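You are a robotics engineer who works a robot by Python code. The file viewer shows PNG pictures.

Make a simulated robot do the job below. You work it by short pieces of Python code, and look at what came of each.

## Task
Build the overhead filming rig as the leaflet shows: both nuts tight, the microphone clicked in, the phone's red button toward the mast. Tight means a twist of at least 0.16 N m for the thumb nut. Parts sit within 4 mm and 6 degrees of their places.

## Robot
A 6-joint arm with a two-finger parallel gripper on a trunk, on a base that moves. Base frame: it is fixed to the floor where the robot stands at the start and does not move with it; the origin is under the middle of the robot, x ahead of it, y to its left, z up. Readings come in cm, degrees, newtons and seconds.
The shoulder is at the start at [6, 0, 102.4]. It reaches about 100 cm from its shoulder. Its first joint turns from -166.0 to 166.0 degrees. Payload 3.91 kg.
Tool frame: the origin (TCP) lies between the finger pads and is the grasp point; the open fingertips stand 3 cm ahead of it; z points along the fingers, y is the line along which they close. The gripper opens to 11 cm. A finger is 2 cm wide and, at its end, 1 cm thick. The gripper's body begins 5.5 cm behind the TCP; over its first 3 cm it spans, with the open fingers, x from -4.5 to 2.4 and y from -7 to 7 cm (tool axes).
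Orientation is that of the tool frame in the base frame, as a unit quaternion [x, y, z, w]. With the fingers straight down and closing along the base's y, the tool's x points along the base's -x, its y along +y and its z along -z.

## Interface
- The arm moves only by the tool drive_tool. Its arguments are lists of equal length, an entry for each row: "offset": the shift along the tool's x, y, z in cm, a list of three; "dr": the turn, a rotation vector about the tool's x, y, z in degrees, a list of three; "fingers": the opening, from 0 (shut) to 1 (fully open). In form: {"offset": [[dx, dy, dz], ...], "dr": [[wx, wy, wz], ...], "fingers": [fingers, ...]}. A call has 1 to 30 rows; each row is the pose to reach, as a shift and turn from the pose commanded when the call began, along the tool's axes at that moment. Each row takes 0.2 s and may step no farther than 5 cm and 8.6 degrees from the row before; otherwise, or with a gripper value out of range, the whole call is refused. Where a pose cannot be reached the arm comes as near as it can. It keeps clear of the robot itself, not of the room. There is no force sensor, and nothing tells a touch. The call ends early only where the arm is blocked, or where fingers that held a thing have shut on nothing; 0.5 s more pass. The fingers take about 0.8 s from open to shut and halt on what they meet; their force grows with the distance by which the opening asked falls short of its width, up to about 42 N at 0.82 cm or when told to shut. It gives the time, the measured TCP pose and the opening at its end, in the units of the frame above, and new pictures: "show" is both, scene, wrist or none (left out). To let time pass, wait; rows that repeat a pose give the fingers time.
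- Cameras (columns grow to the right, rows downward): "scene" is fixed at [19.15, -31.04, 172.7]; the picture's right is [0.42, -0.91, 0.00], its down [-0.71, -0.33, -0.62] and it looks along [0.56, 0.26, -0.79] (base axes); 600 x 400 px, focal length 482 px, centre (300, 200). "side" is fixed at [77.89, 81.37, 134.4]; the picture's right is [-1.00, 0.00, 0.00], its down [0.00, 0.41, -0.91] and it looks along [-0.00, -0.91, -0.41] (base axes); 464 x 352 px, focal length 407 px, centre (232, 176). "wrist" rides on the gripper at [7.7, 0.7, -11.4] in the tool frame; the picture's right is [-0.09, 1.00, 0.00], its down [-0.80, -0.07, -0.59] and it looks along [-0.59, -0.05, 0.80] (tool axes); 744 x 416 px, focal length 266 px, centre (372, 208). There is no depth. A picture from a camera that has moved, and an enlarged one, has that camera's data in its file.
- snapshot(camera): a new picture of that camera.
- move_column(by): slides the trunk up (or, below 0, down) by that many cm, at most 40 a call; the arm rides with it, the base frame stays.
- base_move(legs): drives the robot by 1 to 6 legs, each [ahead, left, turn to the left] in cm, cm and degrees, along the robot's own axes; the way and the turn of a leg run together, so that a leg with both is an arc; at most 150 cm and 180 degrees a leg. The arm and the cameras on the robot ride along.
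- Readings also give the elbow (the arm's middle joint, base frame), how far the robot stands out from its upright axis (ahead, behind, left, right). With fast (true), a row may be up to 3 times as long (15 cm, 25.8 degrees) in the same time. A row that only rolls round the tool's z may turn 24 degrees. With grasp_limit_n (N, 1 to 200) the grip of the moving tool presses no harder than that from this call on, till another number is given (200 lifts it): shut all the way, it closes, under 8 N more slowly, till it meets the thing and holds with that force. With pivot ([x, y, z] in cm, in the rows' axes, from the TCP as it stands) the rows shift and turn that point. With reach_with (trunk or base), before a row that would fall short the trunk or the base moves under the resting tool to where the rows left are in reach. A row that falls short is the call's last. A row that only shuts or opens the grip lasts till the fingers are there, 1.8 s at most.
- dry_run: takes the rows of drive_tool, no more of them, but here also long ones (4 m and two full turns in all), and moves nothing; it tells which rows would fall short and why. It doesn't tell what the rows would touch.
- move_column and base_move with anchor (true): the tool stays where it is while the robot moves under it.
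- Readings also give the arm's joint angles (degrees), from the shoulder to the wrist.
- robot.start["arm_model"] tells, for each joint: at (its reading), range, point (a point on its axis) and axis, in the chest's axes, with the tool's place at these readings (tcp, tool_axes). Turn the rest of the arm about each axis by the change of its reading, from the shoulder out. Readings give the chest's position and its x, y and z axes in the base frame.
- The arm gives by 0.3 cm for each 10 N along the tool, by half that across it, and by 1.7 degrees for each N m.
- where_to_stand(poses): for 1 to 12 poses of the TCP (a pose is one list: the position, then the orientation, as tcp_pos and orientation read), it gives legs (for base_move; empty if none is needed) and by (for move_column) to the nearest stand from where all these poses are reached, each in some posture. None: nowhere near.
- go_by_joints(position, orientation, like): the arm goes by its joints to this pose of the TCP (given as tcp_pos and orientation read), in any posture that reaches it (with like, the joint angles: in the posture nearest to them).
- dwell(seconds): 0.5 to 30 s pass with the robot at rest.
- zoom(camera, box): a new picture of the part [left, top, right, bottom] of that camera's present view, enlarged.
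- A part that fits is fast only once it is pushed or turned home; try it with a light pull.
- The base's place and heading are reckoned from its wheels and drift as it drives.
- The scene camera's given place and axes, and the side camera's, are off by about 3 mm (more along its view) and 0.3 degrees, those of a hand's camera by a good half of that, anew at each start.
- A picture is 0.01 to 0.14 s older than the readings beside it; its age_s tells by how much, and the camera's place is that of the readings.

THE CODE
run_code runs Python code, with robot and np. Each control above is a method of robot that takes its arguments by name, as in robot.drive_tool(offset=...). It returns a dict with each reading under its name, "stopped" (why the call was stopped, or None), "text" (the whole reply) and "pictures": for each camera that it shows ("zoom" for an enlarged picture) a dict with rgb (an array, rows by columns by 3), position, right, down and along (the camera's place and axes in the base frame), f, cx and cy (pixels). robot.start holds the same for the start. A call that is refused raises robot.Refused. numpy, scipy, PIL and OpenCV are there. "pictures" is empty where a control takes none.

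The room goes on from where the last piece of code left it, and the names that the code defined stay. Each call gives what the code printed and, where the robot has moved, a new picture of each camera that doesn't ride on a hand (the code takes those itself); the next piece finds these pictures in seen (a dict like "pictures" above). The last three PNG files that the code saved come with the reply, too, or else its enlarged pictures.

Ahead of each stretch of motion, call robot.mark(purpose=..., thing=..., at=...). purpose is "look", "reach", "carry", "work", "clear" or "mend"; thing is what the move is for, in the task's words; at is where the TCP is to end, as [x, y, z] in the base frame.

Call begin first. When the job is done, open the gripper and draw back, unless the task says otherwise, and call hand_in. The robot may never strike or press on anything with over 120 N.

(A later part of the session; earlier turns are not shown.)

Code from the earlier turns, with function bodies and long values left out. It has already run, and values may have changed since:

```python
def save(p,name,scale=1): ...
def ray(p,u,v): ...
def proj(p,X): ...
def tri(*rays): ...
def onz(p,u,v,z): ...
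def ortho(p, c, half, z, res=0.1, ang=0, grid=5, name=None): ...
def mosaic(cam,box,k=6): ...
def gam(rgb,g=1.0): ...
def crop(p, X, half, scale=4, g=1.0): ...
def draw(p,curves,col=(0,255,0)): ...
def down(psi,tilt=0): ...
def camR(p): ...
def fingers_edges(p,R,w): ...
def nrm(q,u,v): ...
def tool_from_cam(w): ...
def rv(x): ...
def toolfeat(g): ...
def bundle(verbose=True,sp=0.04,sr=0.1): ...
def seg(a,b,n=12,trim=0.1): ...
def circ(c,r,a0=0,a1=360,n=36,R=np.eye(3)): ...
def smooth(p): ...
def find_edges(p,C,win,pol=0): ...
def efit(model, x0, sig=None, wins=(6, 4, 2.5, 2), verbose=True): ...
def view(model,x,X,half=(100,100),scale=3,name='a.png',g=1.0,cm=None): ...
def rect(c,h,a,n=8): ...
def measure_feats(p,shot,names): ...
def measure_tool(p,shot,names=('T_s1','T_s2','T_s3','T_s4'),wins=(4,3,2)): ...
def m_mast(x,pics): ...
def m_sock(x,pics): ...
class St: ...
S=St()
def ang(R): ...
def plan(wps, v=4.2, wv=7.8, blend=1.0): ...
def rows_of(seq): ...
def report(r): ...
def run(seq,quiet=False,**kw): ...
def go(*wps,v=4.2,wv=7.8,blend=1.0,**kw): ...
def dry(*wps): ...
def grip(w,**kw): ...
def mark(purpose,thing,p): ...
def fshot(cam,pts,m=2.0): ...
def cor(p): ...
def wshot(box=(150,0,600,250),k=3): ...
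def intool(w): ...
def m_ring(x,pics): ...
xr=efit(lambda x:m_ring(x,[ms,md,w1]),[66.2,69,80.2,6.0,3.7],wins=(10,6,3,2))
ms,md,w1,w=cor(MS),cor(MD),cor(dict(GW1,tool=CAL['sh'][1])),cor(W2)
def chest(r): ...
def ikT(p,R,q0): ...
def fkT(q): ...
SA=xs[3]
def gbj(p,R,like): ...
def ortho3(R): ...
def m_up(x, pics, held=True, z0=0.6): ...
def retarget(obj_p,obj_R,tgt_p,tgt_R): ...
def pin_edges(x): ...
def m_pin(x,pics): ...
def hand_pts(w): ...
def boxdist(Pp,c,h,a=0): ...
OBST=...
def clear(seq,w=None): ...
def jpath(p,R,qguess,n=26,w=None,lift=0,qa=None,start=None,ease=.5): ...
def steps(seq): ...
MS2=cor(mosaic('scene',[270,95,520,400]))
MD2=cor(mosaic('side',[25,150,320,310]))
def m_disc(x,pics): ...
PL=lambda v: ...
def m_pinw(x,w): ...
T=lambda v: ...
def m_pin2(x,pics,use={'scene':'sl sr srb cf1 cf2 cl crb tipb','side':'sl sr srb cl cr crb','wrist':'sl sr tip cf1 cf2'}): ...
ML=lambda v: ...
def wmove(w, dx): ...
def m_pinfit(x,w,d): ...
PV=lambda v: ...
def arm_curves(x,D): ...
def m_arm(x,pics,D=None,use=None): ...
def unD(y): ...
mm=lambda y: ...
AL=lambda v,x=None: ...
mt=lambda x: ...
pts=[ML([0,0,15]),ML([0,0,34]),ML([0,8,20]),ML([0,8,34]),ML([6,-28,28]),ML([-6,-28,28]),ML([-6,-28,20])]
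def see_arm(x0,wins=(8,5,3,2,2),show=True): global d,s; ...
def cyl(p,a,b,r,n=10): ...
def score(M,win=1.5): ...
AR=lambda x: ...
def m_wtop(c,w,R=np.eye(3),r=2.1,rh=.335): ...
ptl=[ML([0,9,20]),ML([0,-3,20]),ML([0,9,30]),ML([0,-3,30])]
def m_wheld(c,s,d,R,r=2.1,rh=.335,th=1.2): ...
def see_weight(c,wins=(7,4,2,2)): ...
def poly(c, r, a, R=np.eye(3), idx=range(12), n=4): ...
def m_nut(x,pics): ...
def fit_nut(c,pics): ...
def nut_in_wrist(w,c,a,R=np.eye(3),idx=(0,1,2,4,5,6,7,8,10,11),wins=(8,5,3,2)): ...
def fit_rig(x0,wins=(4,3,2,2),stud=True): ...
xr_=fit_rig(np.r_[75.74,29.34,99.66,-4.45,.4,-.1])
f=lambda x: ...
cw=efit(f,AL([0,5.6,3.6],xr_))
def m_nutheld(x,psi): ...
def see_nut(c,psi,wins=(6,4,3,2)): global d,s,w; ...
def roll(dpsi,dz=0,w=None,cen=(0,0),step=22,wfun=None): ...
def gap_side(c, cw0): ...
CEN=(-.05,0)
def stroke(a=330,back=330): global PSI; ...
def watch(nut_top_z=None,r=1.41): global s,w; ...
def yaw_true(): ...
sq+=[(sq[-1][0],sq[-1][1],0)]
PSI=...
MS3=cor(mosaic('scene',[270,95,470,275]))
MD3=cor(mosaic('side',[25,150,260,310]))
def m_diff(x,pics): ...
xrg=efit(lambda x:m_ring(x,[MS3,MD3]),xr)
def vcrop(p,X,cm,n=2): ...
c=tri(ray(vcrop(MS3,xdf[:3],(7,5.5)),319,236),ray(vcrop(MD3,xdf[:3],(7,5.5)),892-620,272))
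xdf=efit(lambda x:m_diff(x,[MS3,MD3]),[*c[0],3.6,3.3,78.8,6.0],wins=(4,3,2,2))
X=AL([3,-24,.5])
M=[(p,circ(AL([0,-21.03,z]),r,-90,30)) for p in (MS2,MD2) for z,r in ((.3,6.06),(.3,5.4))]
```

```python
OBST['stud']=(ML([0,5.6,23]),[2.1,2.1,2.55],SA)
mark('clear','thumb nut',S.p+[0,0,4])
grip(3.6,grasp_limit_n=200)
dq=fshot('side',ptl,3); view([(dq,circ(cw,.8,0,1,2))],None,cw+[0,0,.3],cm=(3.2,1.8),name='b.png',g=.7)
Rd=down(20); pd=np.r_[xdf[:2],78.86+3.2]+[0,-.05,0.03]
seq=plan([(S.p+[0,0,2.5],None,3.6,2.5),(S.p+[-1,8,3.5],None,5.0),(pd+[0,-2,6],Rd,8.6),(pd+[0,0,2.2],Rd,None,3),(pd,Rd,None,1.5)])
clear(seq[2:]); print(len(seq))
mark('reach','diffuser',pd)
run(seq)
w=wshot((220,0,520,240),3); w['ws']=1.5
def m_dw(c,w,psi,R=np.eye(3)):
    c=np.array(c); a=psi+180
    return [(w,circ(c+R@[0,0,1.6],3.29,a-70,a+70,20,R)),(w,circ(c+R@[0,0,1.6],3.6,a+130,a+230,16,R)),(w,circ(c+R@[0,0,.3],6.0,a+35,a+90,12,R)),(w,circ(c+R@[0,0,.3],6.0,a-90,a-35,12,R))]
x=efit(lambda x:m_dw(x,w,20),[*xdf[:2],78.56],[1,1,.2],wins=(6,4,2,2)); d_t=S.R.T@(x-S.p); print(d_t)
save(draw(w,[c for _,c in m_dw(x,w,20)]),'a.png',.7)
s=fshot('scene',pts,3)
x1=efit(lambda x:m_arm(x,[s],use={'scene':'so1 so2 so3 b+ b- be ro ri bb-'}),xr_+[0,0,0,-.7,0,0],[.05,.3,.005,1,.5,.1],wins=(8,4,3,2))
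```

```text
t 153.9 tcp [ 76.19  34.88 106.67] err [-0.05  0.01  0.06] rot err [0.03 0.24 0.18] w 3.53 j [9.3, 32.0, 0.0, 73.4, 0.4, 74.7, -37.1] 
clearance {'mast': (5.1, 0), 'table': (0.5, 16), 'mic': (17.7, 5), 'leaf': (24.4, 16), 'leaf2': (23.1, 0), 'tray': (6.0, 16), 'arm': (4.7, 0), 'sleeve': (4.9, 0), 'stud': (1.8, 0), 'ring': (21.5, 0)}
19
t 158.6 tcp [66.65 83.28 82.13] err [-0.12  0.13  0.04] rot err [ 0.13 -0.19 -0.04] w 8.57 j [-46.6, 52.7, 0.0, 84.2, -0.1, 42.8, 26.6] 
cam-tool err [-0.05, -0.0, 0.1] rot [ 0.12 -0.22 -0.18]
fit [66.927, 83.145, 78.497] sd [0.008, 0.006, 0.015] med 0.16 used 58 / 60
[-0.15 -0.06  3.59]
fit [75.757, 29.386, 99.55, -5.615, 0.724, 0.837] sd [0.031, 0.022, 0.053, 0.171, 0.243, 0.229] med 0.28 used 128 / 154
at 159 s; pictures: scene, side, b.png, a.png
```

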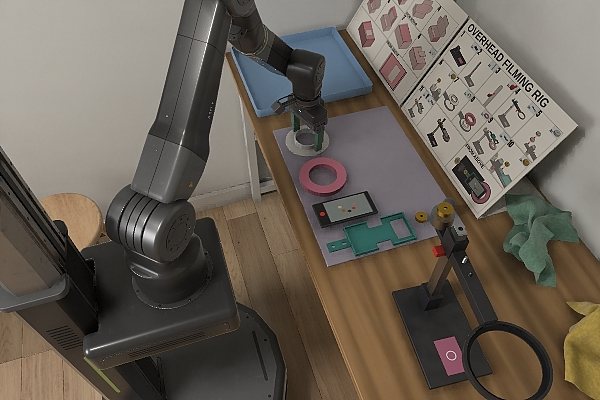

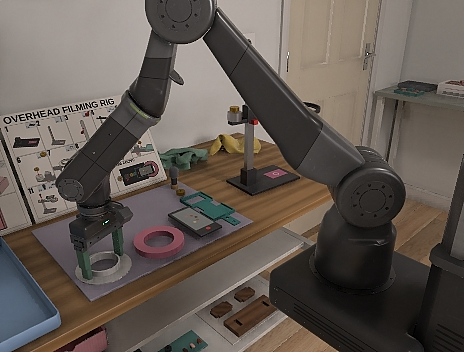

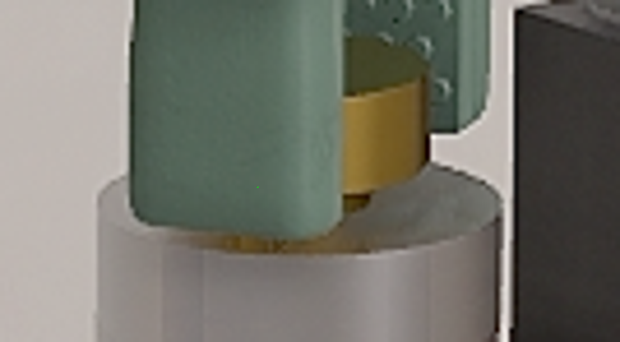

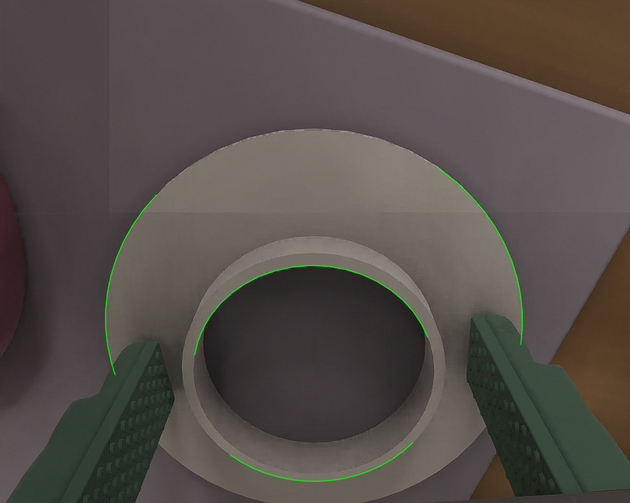

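```python
d=fshot('side',pts,3)
xr_=efit(lambda x:m_arm(x,[s],use={'scene':'so1 so2 so3 b+ b- be ro ri bb-'})+m_arm(x,[d],use={'side':'teb tb-'}),np.r_[x1[:2],99.66,-5.3,.6,.1],[.1,.3,.01,1,.5,.2],wins=(4,3,2))
view([(d,circ(cw,.8,0,1,2))],None,cw+[0,0,.3],cm=(3.2,1.8),name='b.png',g=.7)
grip(0,grasp_limit_n=30)
w=wshot((220,0,520,240),3); w['ws']=1.5
x=efit(lambda x:m_dw(x,w,20),x,[1,1,.2],wins=(6,4,2,2)); d_t=S.R.T@(x-S.p); print(d_t)
assert 6.7<S.r['width']<7.3
Rr=AR(xr_); ax=Rr[:,2]; HC=AL([0,-21.03,1.16],xr_)
Rq=Rr@down(20); pq=HC+[0.1,-.1,1.5]-Rq@d_t
seq=plan([(S.p+[0,0,4],None,None,3),((66,48,110),None,None),((69,24,111),Rq,None),(pq+[0,0,1.5],Rq,None,3),(pq,Rq,None,1.5)])
DP=(circ([0,0,0],6.0)+d_t)
for k in ('mast','stud','arm'):
    c,h,a_=OBST[k]; print(k,min(boxdist(p+DP@R.T,np.array(c),np.array(h),a_) for p,R,_ in seq[:-2]))
mark('carry','diffuser',pq-[0,0,2.4])
run(seq)
w=wshot((220,0,520,240),3); w['ws']=1.5
prg=[HC+[7,7,0],HC+[-7,7,0],HC+[7,-7,0],HC+[-7,-7,0],HC+[0,0,6]]
s=fshot('scene',prg,.5); d=fshot('side',prg,1.5)
c=S.p+S.R@d_t
M=[(p,C) for p in (s,d,w) for C in (circ(c+.3*ax,6,n=60),circ(HC,6.5,n=60,R=Rr))]
view(M,None,HC+[0,0,1],cm=(8,8),name='a.png',g=.7)
```

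```text
fit [75.732, 29.376, 99.621, -5.602, 0.848, 0.711] sd [0.023, 0.024, 0.019, 0.177, 0.218, 0.238] med 0.29 used 144 / 172
t 160.3 tcp [66.69 83.26 82.15] err [-0.08  0.11  0.06] rot err [-0.16  0.03  0.09] w 7.0 j [-46.5, 52.8, 0.0, 84.0, -0.1, 43.2, 26.5] 
cam-tool err [-0.04, -0.06, 0.09] rot [-0.13 -0.03  0.  ]
fit [66.909, 83.207, 78.486] sd [0.008, 0.006, 0.015] med 0.13 used 60 / 60
[-0.15  0.01  3.6 ]
mast 1.0302885218618163
stud 2.231643495398584
arm 1.451134021650156
t 166.7 tcp [ 73.5    8.27 105.67] err [-0.2   0.04  0.07] rot err [-0.18 -0.04  0.22] w 7.0 j [35.0, 46.7, 0.0, 50.3, 0.2, 83.9, -49.6] 
cam-tool err [-0.08, 0.05, 0.15] rot [-0.08 -0.09  0.07]
at 167 s; pictures: scene, side, b.png, a.png
```

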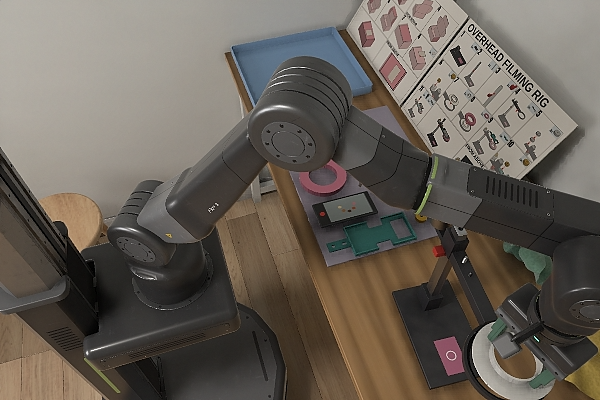

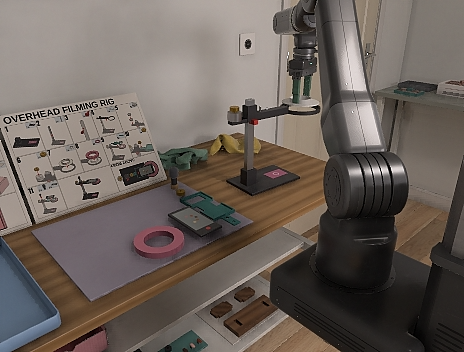

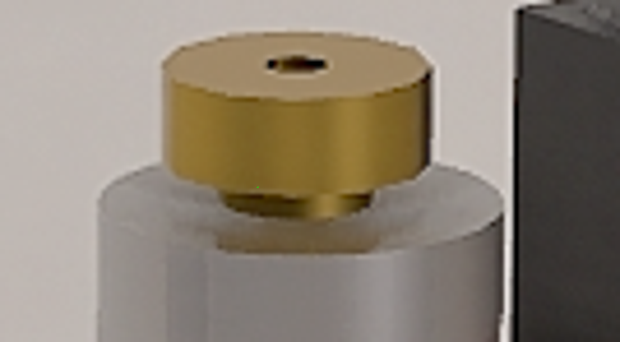

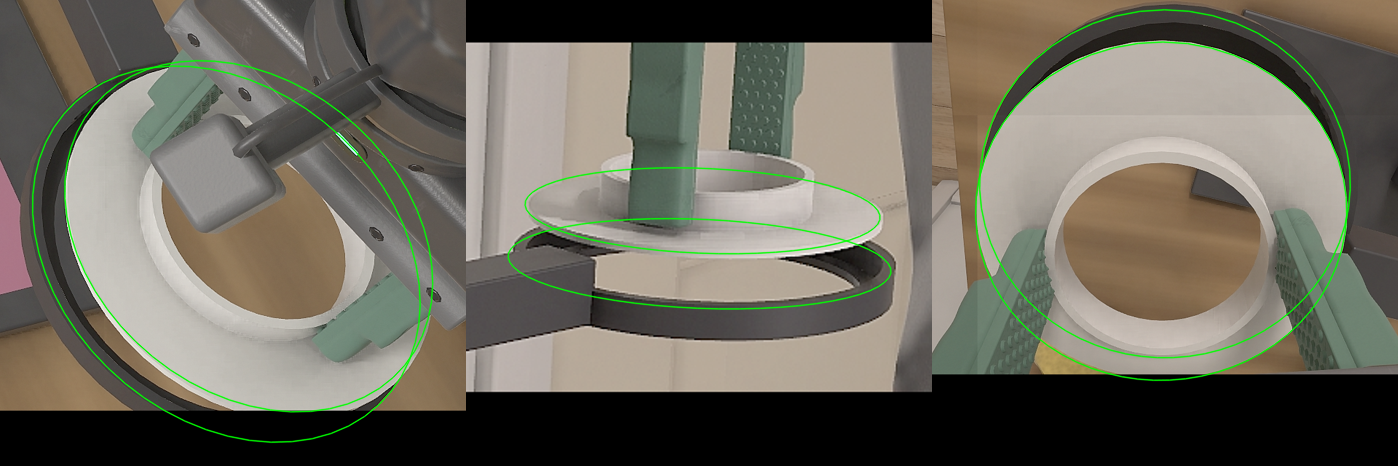

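```python
def m_hold(h,Rh,s,d,w,F,inner=True):
    z=Rh[:,2]; M=[(s,circ(h-1.17*z,6.5,140,225,24,Rh)),(d,circ(h-1.17*z,6.5,105,205,24,Rh)),(d,circ(h,6.5,110,200,20,Rh)),(s,circ(h,6.5,140,225,20,Rh)),(w,F(circ(h,6.5,130,185,16,Rh))),(w,F(circ(h,6.5,235,280,16,Rh)))]
    if inner: M+=[(d,circ(h,6.07,110,185,20,Rh)),(s,circ(h,6.07,190,235,12,Rh)),(w,F(circ(h,6.07,170,230,16,Rh)))]
    return M
def m_dh(x,inner=True):
    h=x[:3];Rh=rv([x[3],x[4],0]); c=x[5:8];Rc=rv([x[8],x[9],0]);z=Rc[:,2]; F=wmove(w,np.r_[x[10:15],0])
    M=m_hold(h,Rh,s,d,w,F,inner)
    M+=[(s,circ(c,6.0,140,235,24,Rc)),(s,circ(c+1.6*z,3.29,170,270,24,Rc)),(d,circ(c,6.0,125,200,20,Rc)),(d,circ(c+1.6*z,3.6,-75,-25,12,Rc)),cyl(d,c+.5*z,c+1.5*z,3.6,6)[0],cyl(d,c+.5*z,c+1.5*z,3.6,6)[1]]
    M+=[(w,F(C)) for _,C in m_dw(c,w,20,Rc)]
    return M
x0=np.r_[HC+[-.15,0,-.05],.8,.2,c+[-.12,0,0],.7,.65,-.12,0,0.05,0,0]
SG=[1,1,1,.5,.5,1,1,1,.5,.5,.3,.3,.3,.15,.15]
x=efit(m_dh,x0,SG,wins=(8,5,3,2,2))
print('diffuser bottom - holder rim',x[5:8]-x[:3],'tilts',x[3:5],x[8:10])
view(m_dh(x),None,HC+[0,0,1],cm=(8,7),name='a.png',g=.7)
```

```text
fit [73.503, 8.416, 100.687, 0.467, 0.407, 73.771, 8.153, 101.957, 0.887, 0.892, -0.017, -0.18, -0.047, -0.019, 0.071] sd [0.009, 0.014, 0.037, 0.254, 0.363, 0.009, 0.011, 0.02, 0.202, 0.221, 0.016, 0.014, 0.025, 0.21, 0.217] med 0.22 used 291 / 320
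diffuser bottom - holder rim [ 0.27 -0.26  1.27] tilts [0.47 0.41] [0.89 0.89]
at 167 s; pictures: a.png
```

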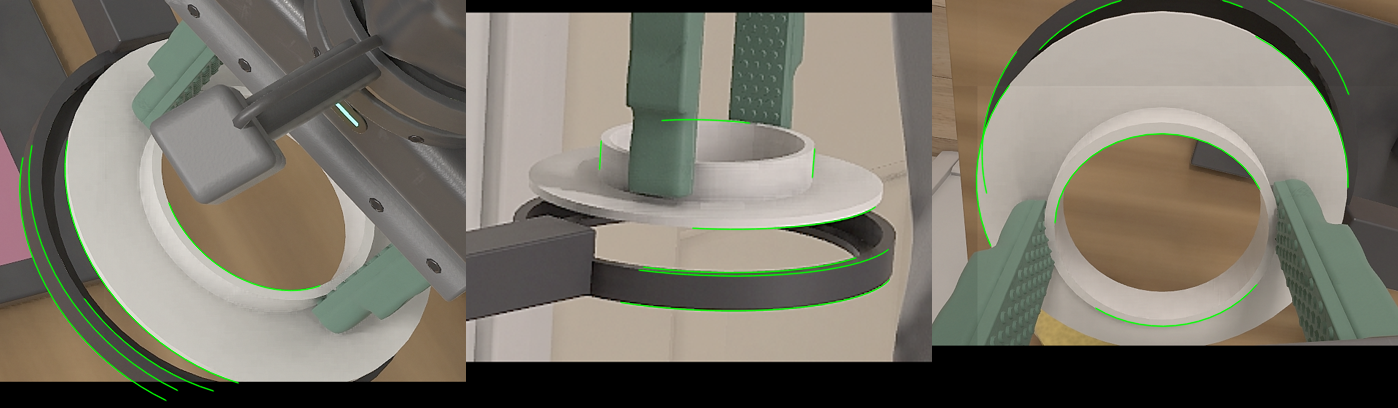

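```python
HC=x[:3].copy(); Rh=rv([.6,.4,0])
p,R=retarget(x[5:8],rv([x[8],x[9],0]),HC+[0,0,.2],Rh)
run([(p+[0,0,.8],R,0),(p+[0,0,.3],R,0),(p,R,0)])
def shots():
    global w,s,d
    w=wshot((220,0,520,240),3); w['ws']=1.5; s=fshot('scene',prg,.5); d=fshot('side',prg,1.5)
shots()
x0=np.r_[HC,.6,.4,HC+[0,0,.2],.6,.4,x[10:13],0,0]
SG2=[.03,.03,.03,.2,.2,1,1,1,.3,.3,.3,.3,.3,.15,.15]
x=efit(m_dh,x0,SG2,wins=(4,3,2,2))
print('diffuser bottom - holder rim',(x[5:8]-x[:3]).round(3).tolist(),'tilts',x[3:5],x[8:10])
view(m_dh(x),None,HC+[0,0,1],cm=(8,7),name='a.png',g=.7)
ortho(dict(w,rgb=gam(w['rgb'],.6)),HC[:2]-x[10:12],7,HC[2]-x[12],res=.018,grid=0,name='b.png');
```

```text
t 167.6 tcp [ 73.22   8.67 104.5 ] err [-0.18  0.16 -0.03] rot err [0.09 0.03 0.22] w 7.0 j [35.0, 46.3, 0.0, 52.7, 0.4, 81.5, -49.6] 
cam-tool err [-0.03, 0.03, -0.05] rot [0.19 0.19 0.04]
fit [73.496, 8.4, 100.713, 0.167, 0.293, 73.473, 8.454, 100.93, 0.731, 0.483, -0.043, -0.151, -0.005, 0.146, 0.133] sd [0.009, 0.013, 0.028, 0.224, 0.276, 0.009, 0.012, 0.018, 0.234, 0.227, 0.016, 0.016, 0.023, 0.293, 0.267] med 0.2 used 295 / 320
diffuser bottom - holder rim [-0.023, 0.054, 0.218] tilts [0.17 0.29] [0.73 0.48]
at 168 s; pictures: scene, side, a.png, b.png
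```

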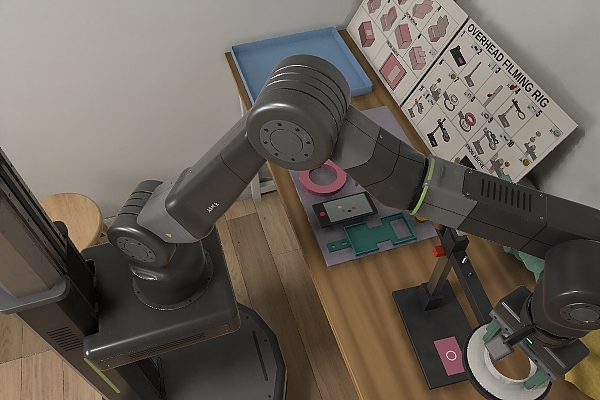

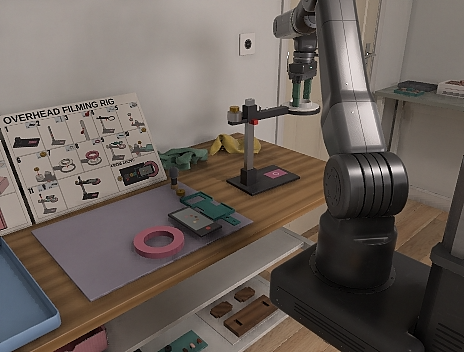

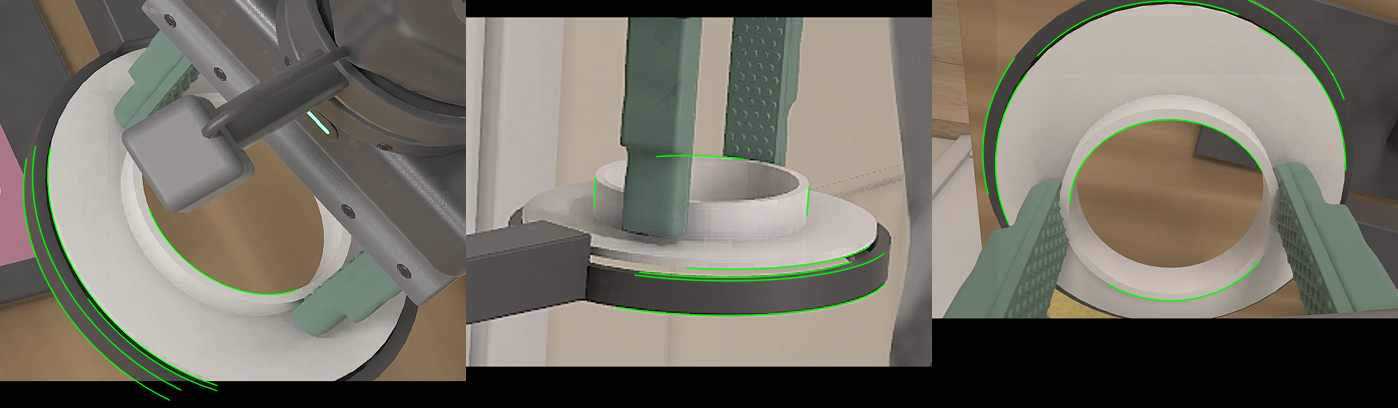

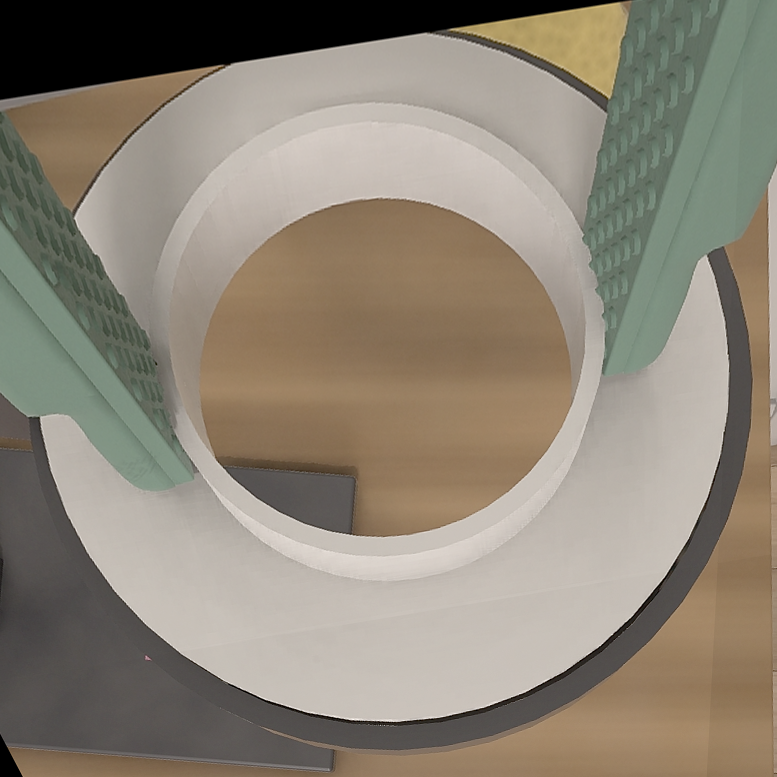

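```python
c=np.array([.02,-.06,0])
run([(S.p+c-[0,0,z],S.R,0) for z in (.08,.3,.55)])
shots()
x0=np.r_[HC,.6,.4,HC+[0,0,-.33],.6,.4,x[10:13],0,0]
view(m_dh(x0),None,HC+[0,0,1],cm=(8,7),name='a.png',g=.7)
ortho(dict(w,rgb=gam(w['rgb'],.6)),HC[:2]-x[10:12],7,HC[2]-x[12],res=.022,grid=0,name='b.png');
```

```text
t 168.6 tcp [ 73.35   8.55 103.83] err [-0.06  0.1  -0.15] rot err [0.09 0.03 0.22] w 7.0 j [35.1, 46.7, 0.0, 53.1, 0.4, 80.7, -49.7] 
cam-tool err [-0.13, 0.04, -0.1] rot [ 0.18 -0.03  0.01]
at 169 s; pictures: scene, side, a.png, b.png
```

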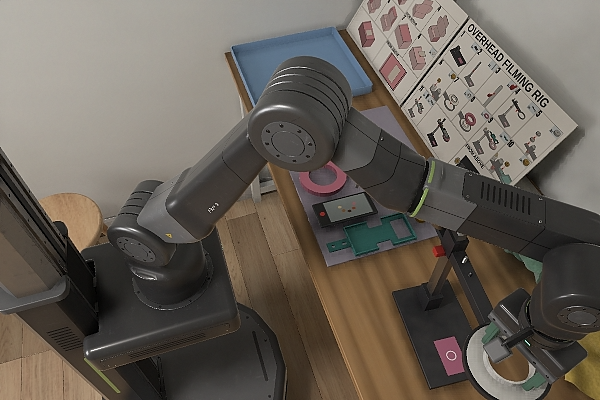

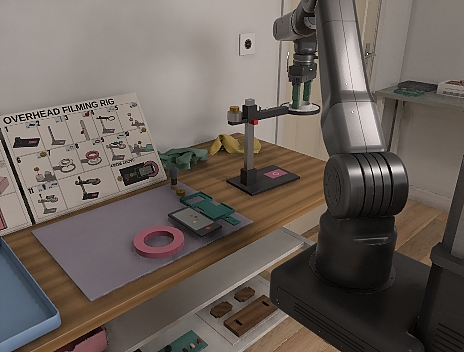

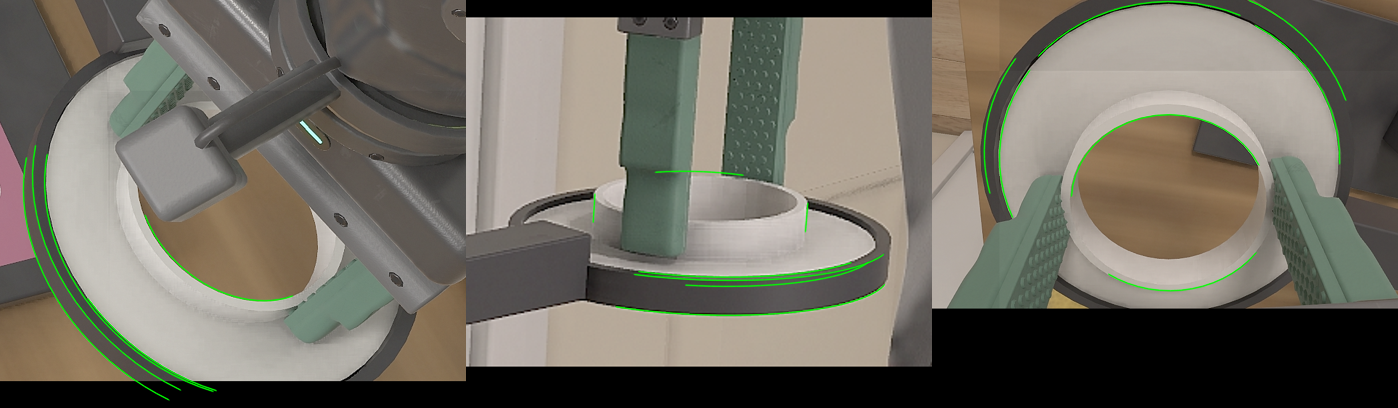

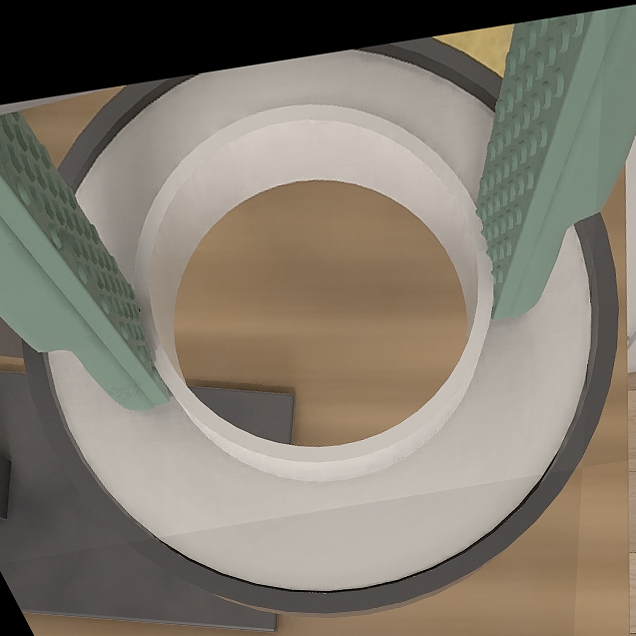

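```python
run([(S.p-[0,0,z],S.R,0) for z in (.28,.5)])
dn=cor(mosaic('side',[120,190,260,270]))
y=efit(lambda y:m_ring(np.r_[y,xrg[2:]],[dn]),xrg[:2]); assert abs(y-xrg[:2]).max()<.05 and score(m_ring(xrg,[dn]))>55
mark('clear','diffuser',S.p+[0,0,4])
grip(8.3,grasp_limit_n=200)
Rg=down(-90); pg=np.r_[xrg[0]+4.77,xrg[1]-.05,80.16-.65+3]
seq=plan([(S.p+[0,0,3],None,8.3,2.5),((65,24,109),down(-10),6.0),((65,44,104),down(-55),4.0),(pg+[0,-1,6],Rg,3.8),(pg+[0,0,1.8],Rg,None,3),(pg,Rg,None,1.3)])
clear(seq[2:]); print(len(seq))
mark('reach','ring light',pg)
run(seq)
w=wshot((130,0,460,240),3); w['ws']=1.5
def m_rw(c,w,R=np.eye(3)):
    t=np.array(c)+1.6*R[:,2]
    return [(w,circ(t,6.0,105,230,24,R)),(w,circ(t,3.67,60,170,24,R)),(w,circ(t,6.0,25,90,12,R)),(w,circ(t,3.67,180,280,16,R))]
x=efit(lambda x:m_rw(x,w),[*xrg[:2],78.56],[1,1,.2],wins=(6,4,2,2)); r_t=S.R.T@(x-S.p); print(r_t)
save(draw(w,[c for _,c in m_rw(x,w)]),'a.png',.7)
s=fshot('scene',prg,.5); save(draw(s,[circ(HC+[0,0,.72],3.6,R=Rh),circ(HC,6.07,R=Rh)]),'b.png',.9)
d=fshot('side',[pg],6); view([(d,e) for e in fingers_edges(S.p,S.R,3.8)],None,pg-[0,0,3],cm=(4,2.5),name='c.png')
```

```text
t 169.2 tcp [ 73.25   8.66 103.55] err [-0.16  0.2   0.07] rot err [0.09 0.03 0.22] w 7.0 j [35.0, 46.7, 0.0, 53.7, 0.4, 80.1, -49.7] 
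fit [66.221, 68.983] sd [0.011, 0.009] med 0.01 used 72 / 72
t 170.0 tcp [ 73.2    8.65 103.55] err [-0.21  0.19  0.07] rot err [0.19 0.09 0.22] w 8.28 j [35.1, 46.7, 0.0, 53.7, 0.4, 80.2, -49.7] 
clearance {'mast': (7.4, 3), 'table': (1.0, 20), 'mic': (18.5, 13), 'leaf': (19.4, 20), 'leaf2': (23.3, 18), 'tray': (18.4, 20), 'arm': (2.5, 0), 'sleeve': (6.9, 3), 'stud': (6.3, 7), 'ring': (3.0, 0)}
23
t 175.6 tcp [70.98 69.13 82.59] err [-0.01  0.2   0.08] rot err [-0.28  0.23  0.06] w 3.98 j [-31.0, 49.7, 0.0, 90.9, -0.1, 39.6, 120.9] 
cam-tool err [-0.11, 0.07, 0.02] rot [-0.14  0.09 -0.06]
fit [66.302, 68.857, 78.437] sd [0.013, 0.007, 0.021] med 0.16 used 69 / 76
[-0.07 -4.69  4.07]
at 176 s; pictures: scene, side, a.png, b.png, c.png
```

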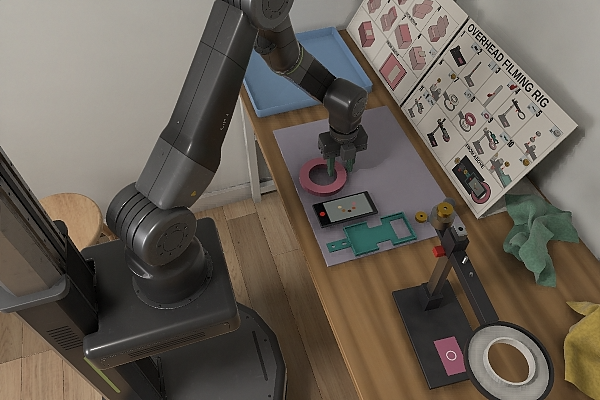

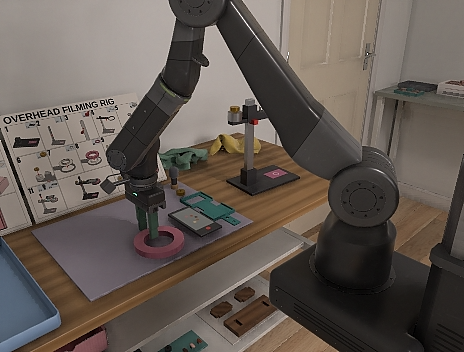

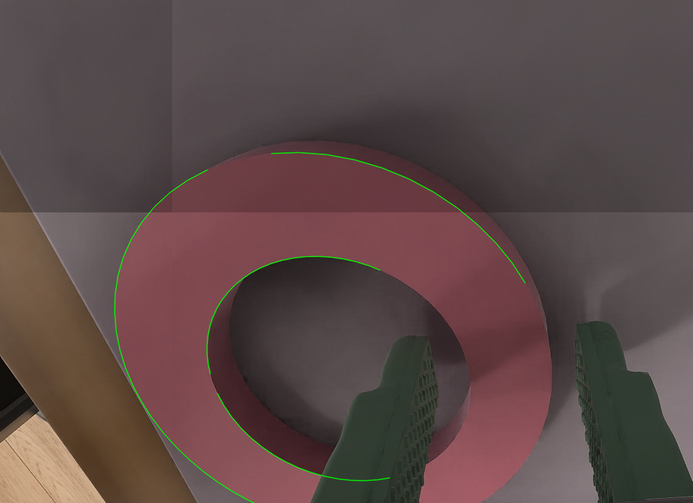

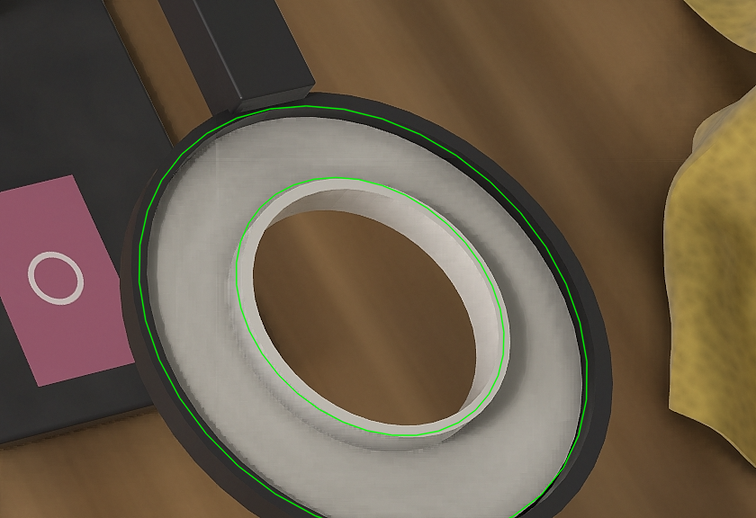

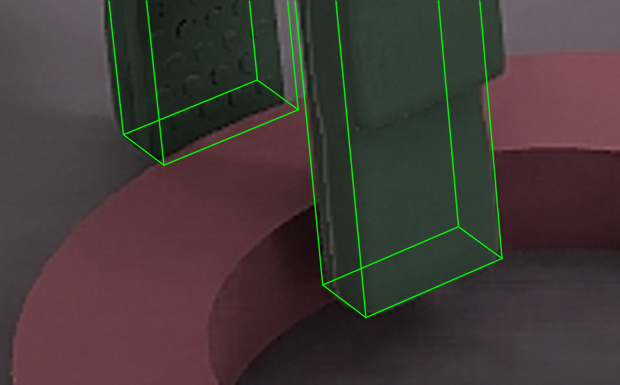

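```python
S_diff=s
grip(0)
mark('carry','ring light',HC+[4.77,0,3.6])
run([(S.p+[0,0,z],S.R,0) for z in (.4,1.2,2.2,3.0)])
w=wshot((130,0,460,240),3); w['ws']=1.5
s=fshot('scene',[S.p+S.R@r_t],8); d=fshot('side',[S.p+S.R@r_t],8)
def m_rh(x):
    c=x[:3];R=rv([x[3],x[4],0]);t=c+1.6*R[:,2]
    return [(s,circ(t,6.0,60,150,20,R)),(s,circ(c,6.0,170,300,30,R)),(s,circ(t,3.67,170,290,20,R)),(d,circ(t,6,-110,-50,20,R)),(d,circ(c,6,80,220,30,R)),(d,circ(t,3.67,90,210,20,R))]
y=efit(m_rh,np.r_[S.p+S.R@r_t,0,0],wins=(8,5,3,2))
view(m_rh(y),None,y[:3],cm=(7,5),name='a.png')
```

```text
t 176.4 tcp [71.   69.09 82.6 ] err [0.01 0.17 0.09] rot err [-0.24  0.34  0.06] w 2.32 j [-30.9, 49.7, 0.0, 90.8, -0.1, 39.8, 120.9] 
t 177.6 tcp [70.98 68.94 85.59] err [-0.01  0.01  0.08] rot err [-0.28  0.23  0.06] w 2.3 j [-31.0, 46.1, 0.0, 90.7, -0.1, 43.3, 121.0] 
cam-tool err [-0.21, 0.03, 0.17] rot [-0.17  0.03 -0.14]
fit [66.111, 68.883, 81.612, 0.047, 0.373] sd [0.015, 0.011, 0.011, 0.174, 0.198] med 0.48 used 138 / 140
at 178 s; pictures: scene, side, a.png
```

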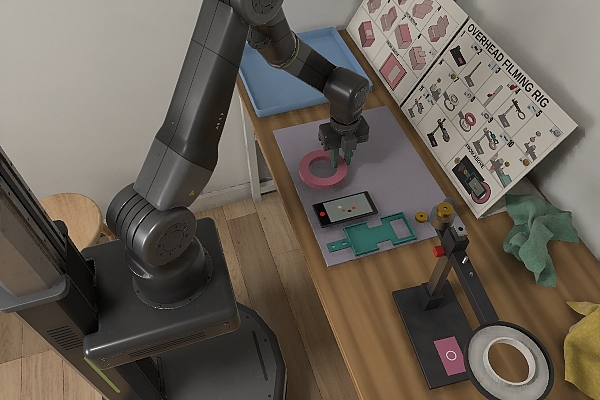

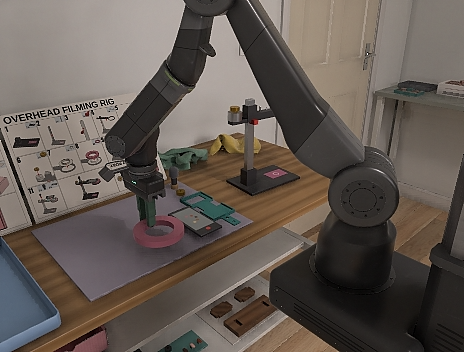

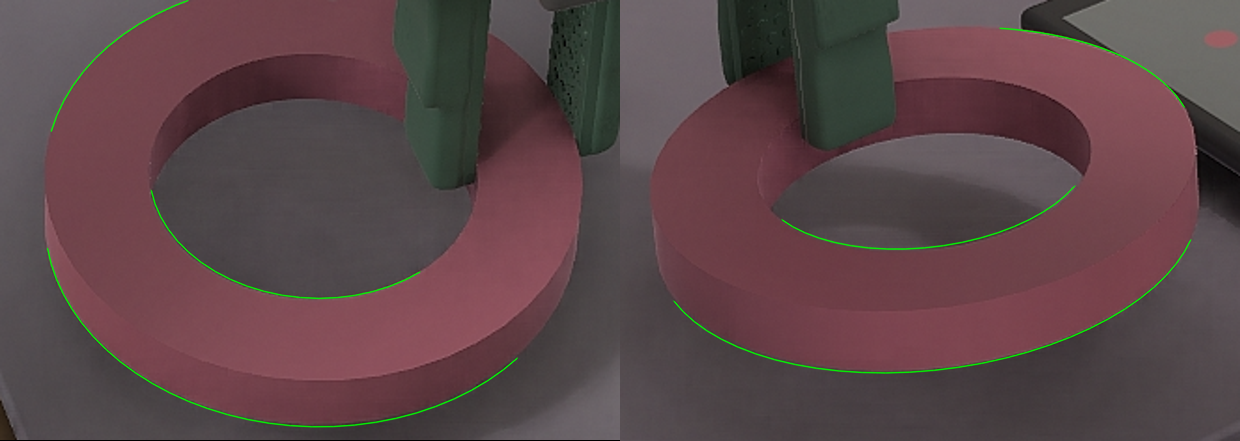

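```python
r_t=S.R.T@(y[:3]-S.p); print(r_t)
Rq=Rh@down(-90); pq=HC+[0.03,0.05,.7+.9]-Rq@r_t
seq=plan([(S.p+[0,-1,3],None,None,3),((73,46,112),None,None),((76,23,113),Rq,None),(pq+[0,0,1.5],Rq,None,3),(pq,Rq,None,1.5)],v=3.8)
DP=(circ([0,0,0],6.0)+r_t)
for k in ('mast','stud','arm'):
    c,h,a_=OBST[k]; print(k,min(boxdist(p+DP@R.T,np.array(c),np.array(h),a_) for p,R,_ in seq[:-2]))
txt=robot.dry_run(**rows_of(seq))['text']; print(txt); assert txt.startswith('every')
run(seq)
def shots():
    global w,s,d
    w=wshot((130,0,460,240),3); w['ws']=1.5; s=fshot('scene',prg,.5); d=fshot('side',prg,1.5)
shots()
def m_rh2(x,collar=True):
    h=x[:3];Rh=rv([x[3],x[4],0]); c=x[5:8];R=rv([x[8],x[9],0]);t=c+1.6*R[:,2]; F=wmove(w,np.r_[x[10:15],0]); z=Rh[:,2]
    M=[(s,circ(h-1.17*z,6.5,120,205,24,Rh)),(d,circ(h-1.17*z,6.5,105,205,24,Rh)),(d,circ(h,6.5,110,200,20,Rh)),(s,circ(h,6.5,130,205,20,Rh)),(w,F(circ(h,6.5,105,150,16,Rh))),(w,F(circ(h,6.5,10,65,16,Rh))),(d,circ(h,6.07,110,185,20,Rh)),(s,circ(h,6.07,170,215,12,Rh))]
    M+=[(s,circ(c,6.0,135,235,30,R)),(s,circ(t,3.67,150,270,20,R)),(d,circ(c,6,105,210,30,R)),(d,circ(t,3.67,90,210,20,R))]+cyl(d,c+[0,0,.4],t-[0,0,.1],6.0,6)
    M+=[(w,F(C)) for _,C in m_rw(c,w,R)]
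    return M
c=S.p+S.R@r_t
x0=np.r_[HC+[0,0,-.05],.6,.4,c+[0,-.05,-.05],.6,.5,-.1,-.1,0.05,0,0]
SG=[.1,.1,.1,.3,.3,1,1,1,.5,.5,.3,.3,.3,.15,.15]
x=efit(m_rh2,x0,SG,wins=(7,5,3,2,2))
print('ring bottom - holder rim',x[5:8]-x[:3],'tilts',x[3:5],x[8:10])
xc=efit(lambda y:[(S_diff,circ([y[0],y[1],x[2]+.72],3.29,150,270,24,R=Rh)),(S_diff,circ([y[0],y[1],x[2]-.87],3.29,-30,90,24,R=Rh)),(S_diff,circ([y[2],y[3],x[2]],6.5,-50,75,24,R=Rh)),(S_diff,circ([y[2],y[3],x[2]],6.07,120,215,24,R=Rh))],[*x[:2],*x[:2]])
view(m_rh2(x),None,HC+[0,0,1],cm=(8,7),name='a.png',g=.7)
```

```text
[-0.05 -4.88  3.9 ]
mast 2.4430782950914955
stud 3.6345815012758016
arm 1.8154504758471655
every row is in reach
t 183.4 tcp [ 78.27   8.52 106.23] err [-0.17  0.05  0.08] rot err [0.16 0.29 0.06] w 2.3 j [32.5, 51.6, 0.0, 40.4, 0.3, 88.8, 57.3] 
cam-tool err [-0.1, 0.11, 0.03] rot [0.22 0.16 0.05]
fit [73.756, 8.356, 100.59, 0.532, 0.392, 73.556, 8.345, 102.23, 1.323, 0.55, -0.062, -0.147, 0.037, 0.481, 0.393] sd [0.01, 0.014, 0.032, 0.265, 0.299, 0.012, 0.013, 0.034, 0.265, 0.399, 0.028, 0.016, 0.071, 0.246, 0.399] med 0.23 used 310 / 340
ring bottom - holder rim [-0.2  -0.01  1.64] tilts [0.53 0.39] [1.32 0.55]
fit [73.679, 8.36, 73.782, 8.365] sd [0.006, 0.009, 0.011, 0.012] med 0.44 used 95 / 96
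at 183 s; pictures: scene, side, a.png
```

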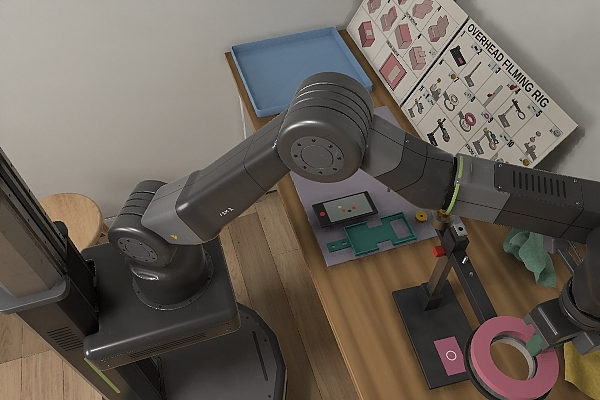

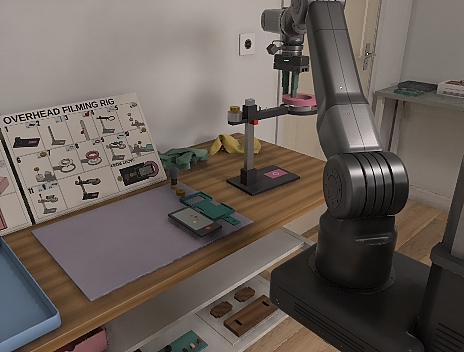

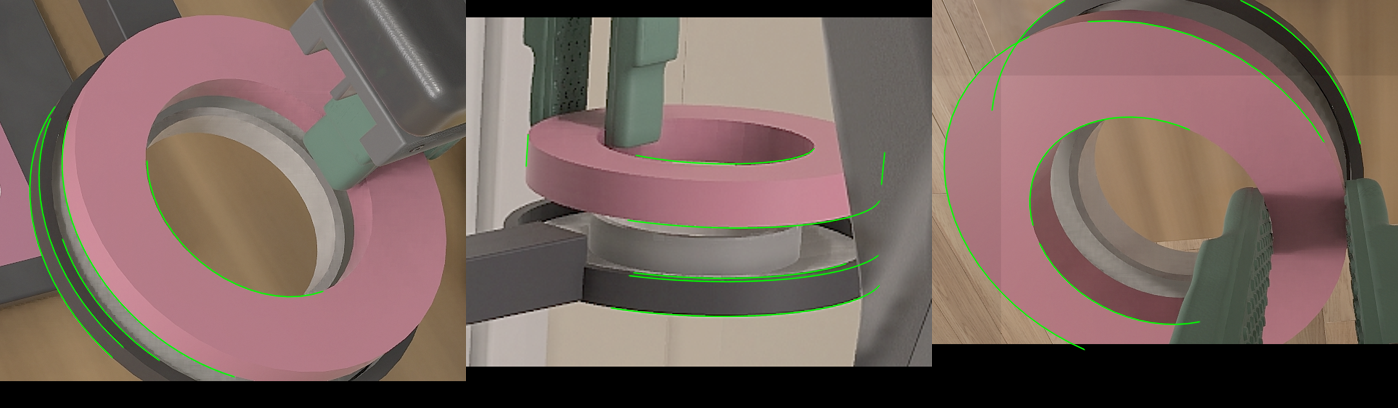

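```python
def m_rh3(x,low=False):
    h=x[:3];Rh=rv([x[3],x[4],0]); c=x[5:8];R=rv([x[8],x[9],0]);t=c+1.6*R[:,2]; F=wmove(w,np.r_[x[10:15],0]); z=Rh[:,2]; k=h+[x[15],x[16],0]+.72*z
    M=[(s,circ(h-1.17*z,6.5,120,205,24,Rh)),(d,circ(h-1.17*z,6.5,105,180,24,Rh)),(d,circ(h,6.5,110,178,20,Rh)),(w,F(circ(h,6.5,10,65,16,Rh))),(d,circ(h,6.07,110,180,20,Rh))]
    M+=[(s,circ(k,3.29,10,90,20,Rh)),(s,circ(k-1.6*z,3.29,-10,90,20,Rh)),(w,F(circ(k,3.29,200,270,16,Rh))),(w,F(circ(k-1.6*z,3.29,190,270,16,Rh)))]+cyl(d,k-.6*z,k-.35*z,3.6,6)*(not low)
    M+=[(s,circ(c,6.0,135,235,30,R)),(s,circ(t,3.67,120,290,30,R)),(s,circ(t,6,55,110,16,R)),(s,circ(t,6,-85,-25,16,R)),(s,circ(c,3.67,20,90,16,R)),(d,circ(c,6,105,178,24,R)),(d,circ(t,3.67,90,210,20,R)),(d,circ(t,6,-90,-45,12,R)),cyl(d,c+[0,0,.4],t-[0,0,.1],6.0,8)[0]]
    M+=[(w,F(C)) for _,C in m_rw(c,w,R)]+[(w,F(circ(c,3.67,190,270,16,R)))]
    return M
SG=[.1,.1,.1,.3,.3,1,1,1,1,1,.3,.3,.3,.15,.15,.1,.1]
x=efit(m_rh3,np.r_[x,-.06,0],SG,wins=(3,2,2))
print('ring bottom - holder rim',x[5:8]-x[:3],'tilts',x[3:5],x[8:10],'collar',x[15:])
HC=x[:3].copy(); Rh=rv([.7,.25,0]); KC=x[15:17].copy()
tg=HC+[KC[0]*.7,KC[1]*.7,.72+.2]
p,R=retarget(x[5:8],rv([x[8],x[9],0]),tg,Rh)
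run([(p+[0,0,.35],R,0),(p,R,0)])
shots()
x0=x.copy(); x0[5:8]=tg; x0[8:10]=[.7,.25]; x0[13:15]=0
x=efit(lambda x:m_rh3(x,True),x0,SG,wins=(5,3,2,2))
print('ring bottom - holder rim',(x[5:8]-x[:3]).round(3).tolist(),'tilts',x[3:5],x[8:10],'collar',x[15:])
view(m_rh3(x,True),None,HC+[0,0,1],cm=(8,7),name='a.png',g=.7)
```

```text
fit [73.752, 8.356, 100.608, 0.519, 0.093, 73.553, 8.352, 102.231, 1.471, 0.447, -0.075, -0.154, 0.021, 0.662, 0.394, -0.081, 0.01] sd [0.01, 0.013, 0.016, 0.201, 0.19, 0.009, 0.006, 0.01, 0.128, 0.168, 0.017, 0.013, 0.032, 0.206, 0.181, 0.016, 0.017] med 0.24 used 432 / 452
ring bottom - holder rim [-0.2  -0.    1.62] tilts [0.52 0.09] [1.47 0.45] collar [-0.08  0.01]
t 184.3 tcp [ 78.5    8.61 105.38] err [-0.07  0.07 -0.08] rot err [-0.07  0.14  0.17] w 2.3 j [32.2, 51.5, 0.0, 41.8, -0.4, 86.8, 57.7] 
cam-tool err [-0.05, 0.05, 0.02] rot [-0.09  0.05  0.06]
fit [73.75, 8.354, 100.613, 0.471, 0.077, 73.656, 8.355, 101.556, 0.517, 0.212, -0.119, -0.146, 0.065, 0.449, 0.28, -0.084, 0.015] sd [0.01, 0.014, 0.018, 0.213, 0.205, 0.009, 0.005, 0.011, 0.127, 0.18, 0.018, 0.012, 0.039, 0.224, 0.241, 0.018, 0.019] med 0.24 used 417 / 440
ring bottom - holder rim [-0.094, 0.001, 0.943] tilts [0.47 0.08] [0.52 0.21] collar [-0.08  0.02]
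at 184 s; pictures: scene, side, a.png
```

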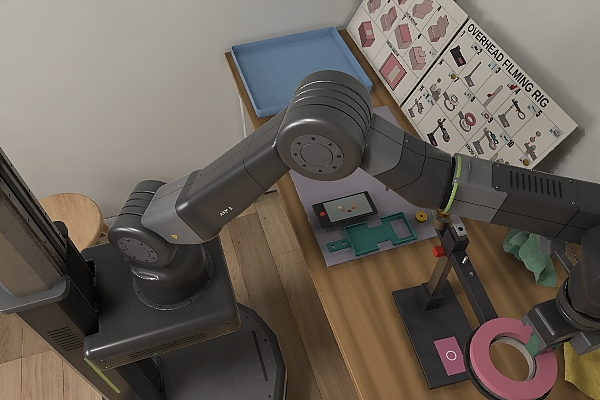

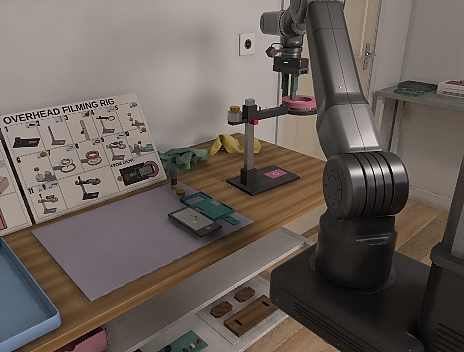

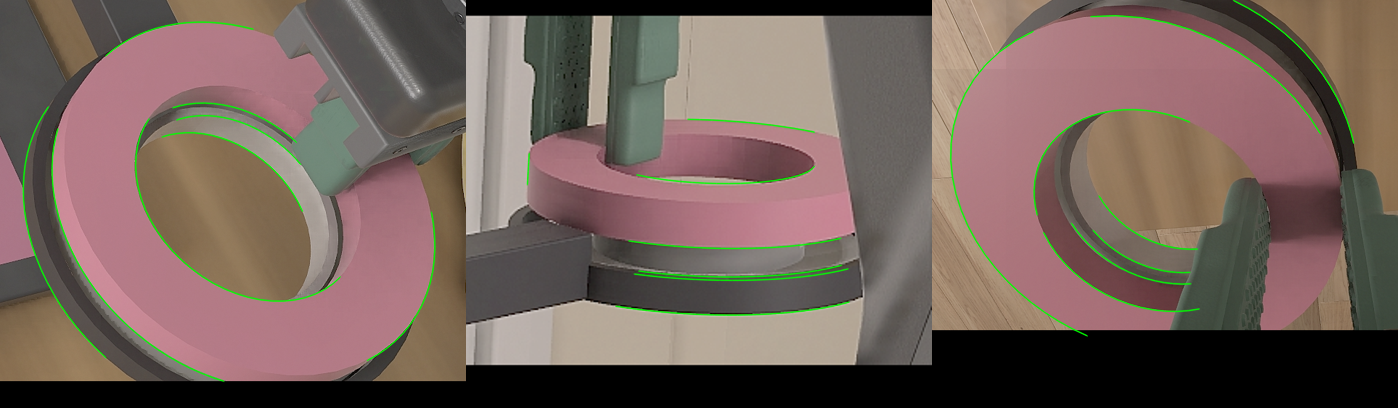

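```python
run([(S.p+[du,0,-z],S.R,0) for du,z in ((.02,.15),(.03,.4),(.07,.7))])
shots()
x0=x.copy(); x0[5:8]+=[.07,0,-.7]
x=efit(lambda x:m_rh3(x,True),x0,SG,wins=(5,3,2,2))
print('ring bottom - holder rim',(x[5:8]-x[:3]).round(3).tolist(),'tilts',x[3:5],x[8:10],'collar',x[15:])
view(m_rh3(x,True),None,HC+[0,0,1],cm=(8,7),name='a.png',g=.7)
```

```text
t 185.2 tcp [ 78.57   8.6  104.65] err [-0.07  0.06 -0.11] rot err [-0.07  0.14  0.17] w 2.3 j [32.2, 51.9, 0.0, 42.4, -0.4, 85.8, 57.7] 
cam-tool err [-0.06, -0.0, -0.11] rot [-0.13  0.18 -0.05]
fit [73.812, 8.359, 100.564, 0.726, 0.489, 73.796, 8.288, 100.651, 0.106, -0.058, -0.066, -0.193, -0.168, 0.076, 0.276, -0.047, 0.011] sd [0.01, 0.013, 0.016, 0.196, 0.205, 0.009, 0.005, 0.011, 0.121, 0.136, 0.015, 0.012, 0.036, 0.218, 0.183, 0.019, 0.017] med 0.24 used 409 / 440
ring bottom - holder rim [-0.016, -0.071, 0.087] tilts [0.73 0.49] [ 0.11 -0.06] collar [-0.05  0.01]
at 185 s; pictures: scene, side, a.png
```

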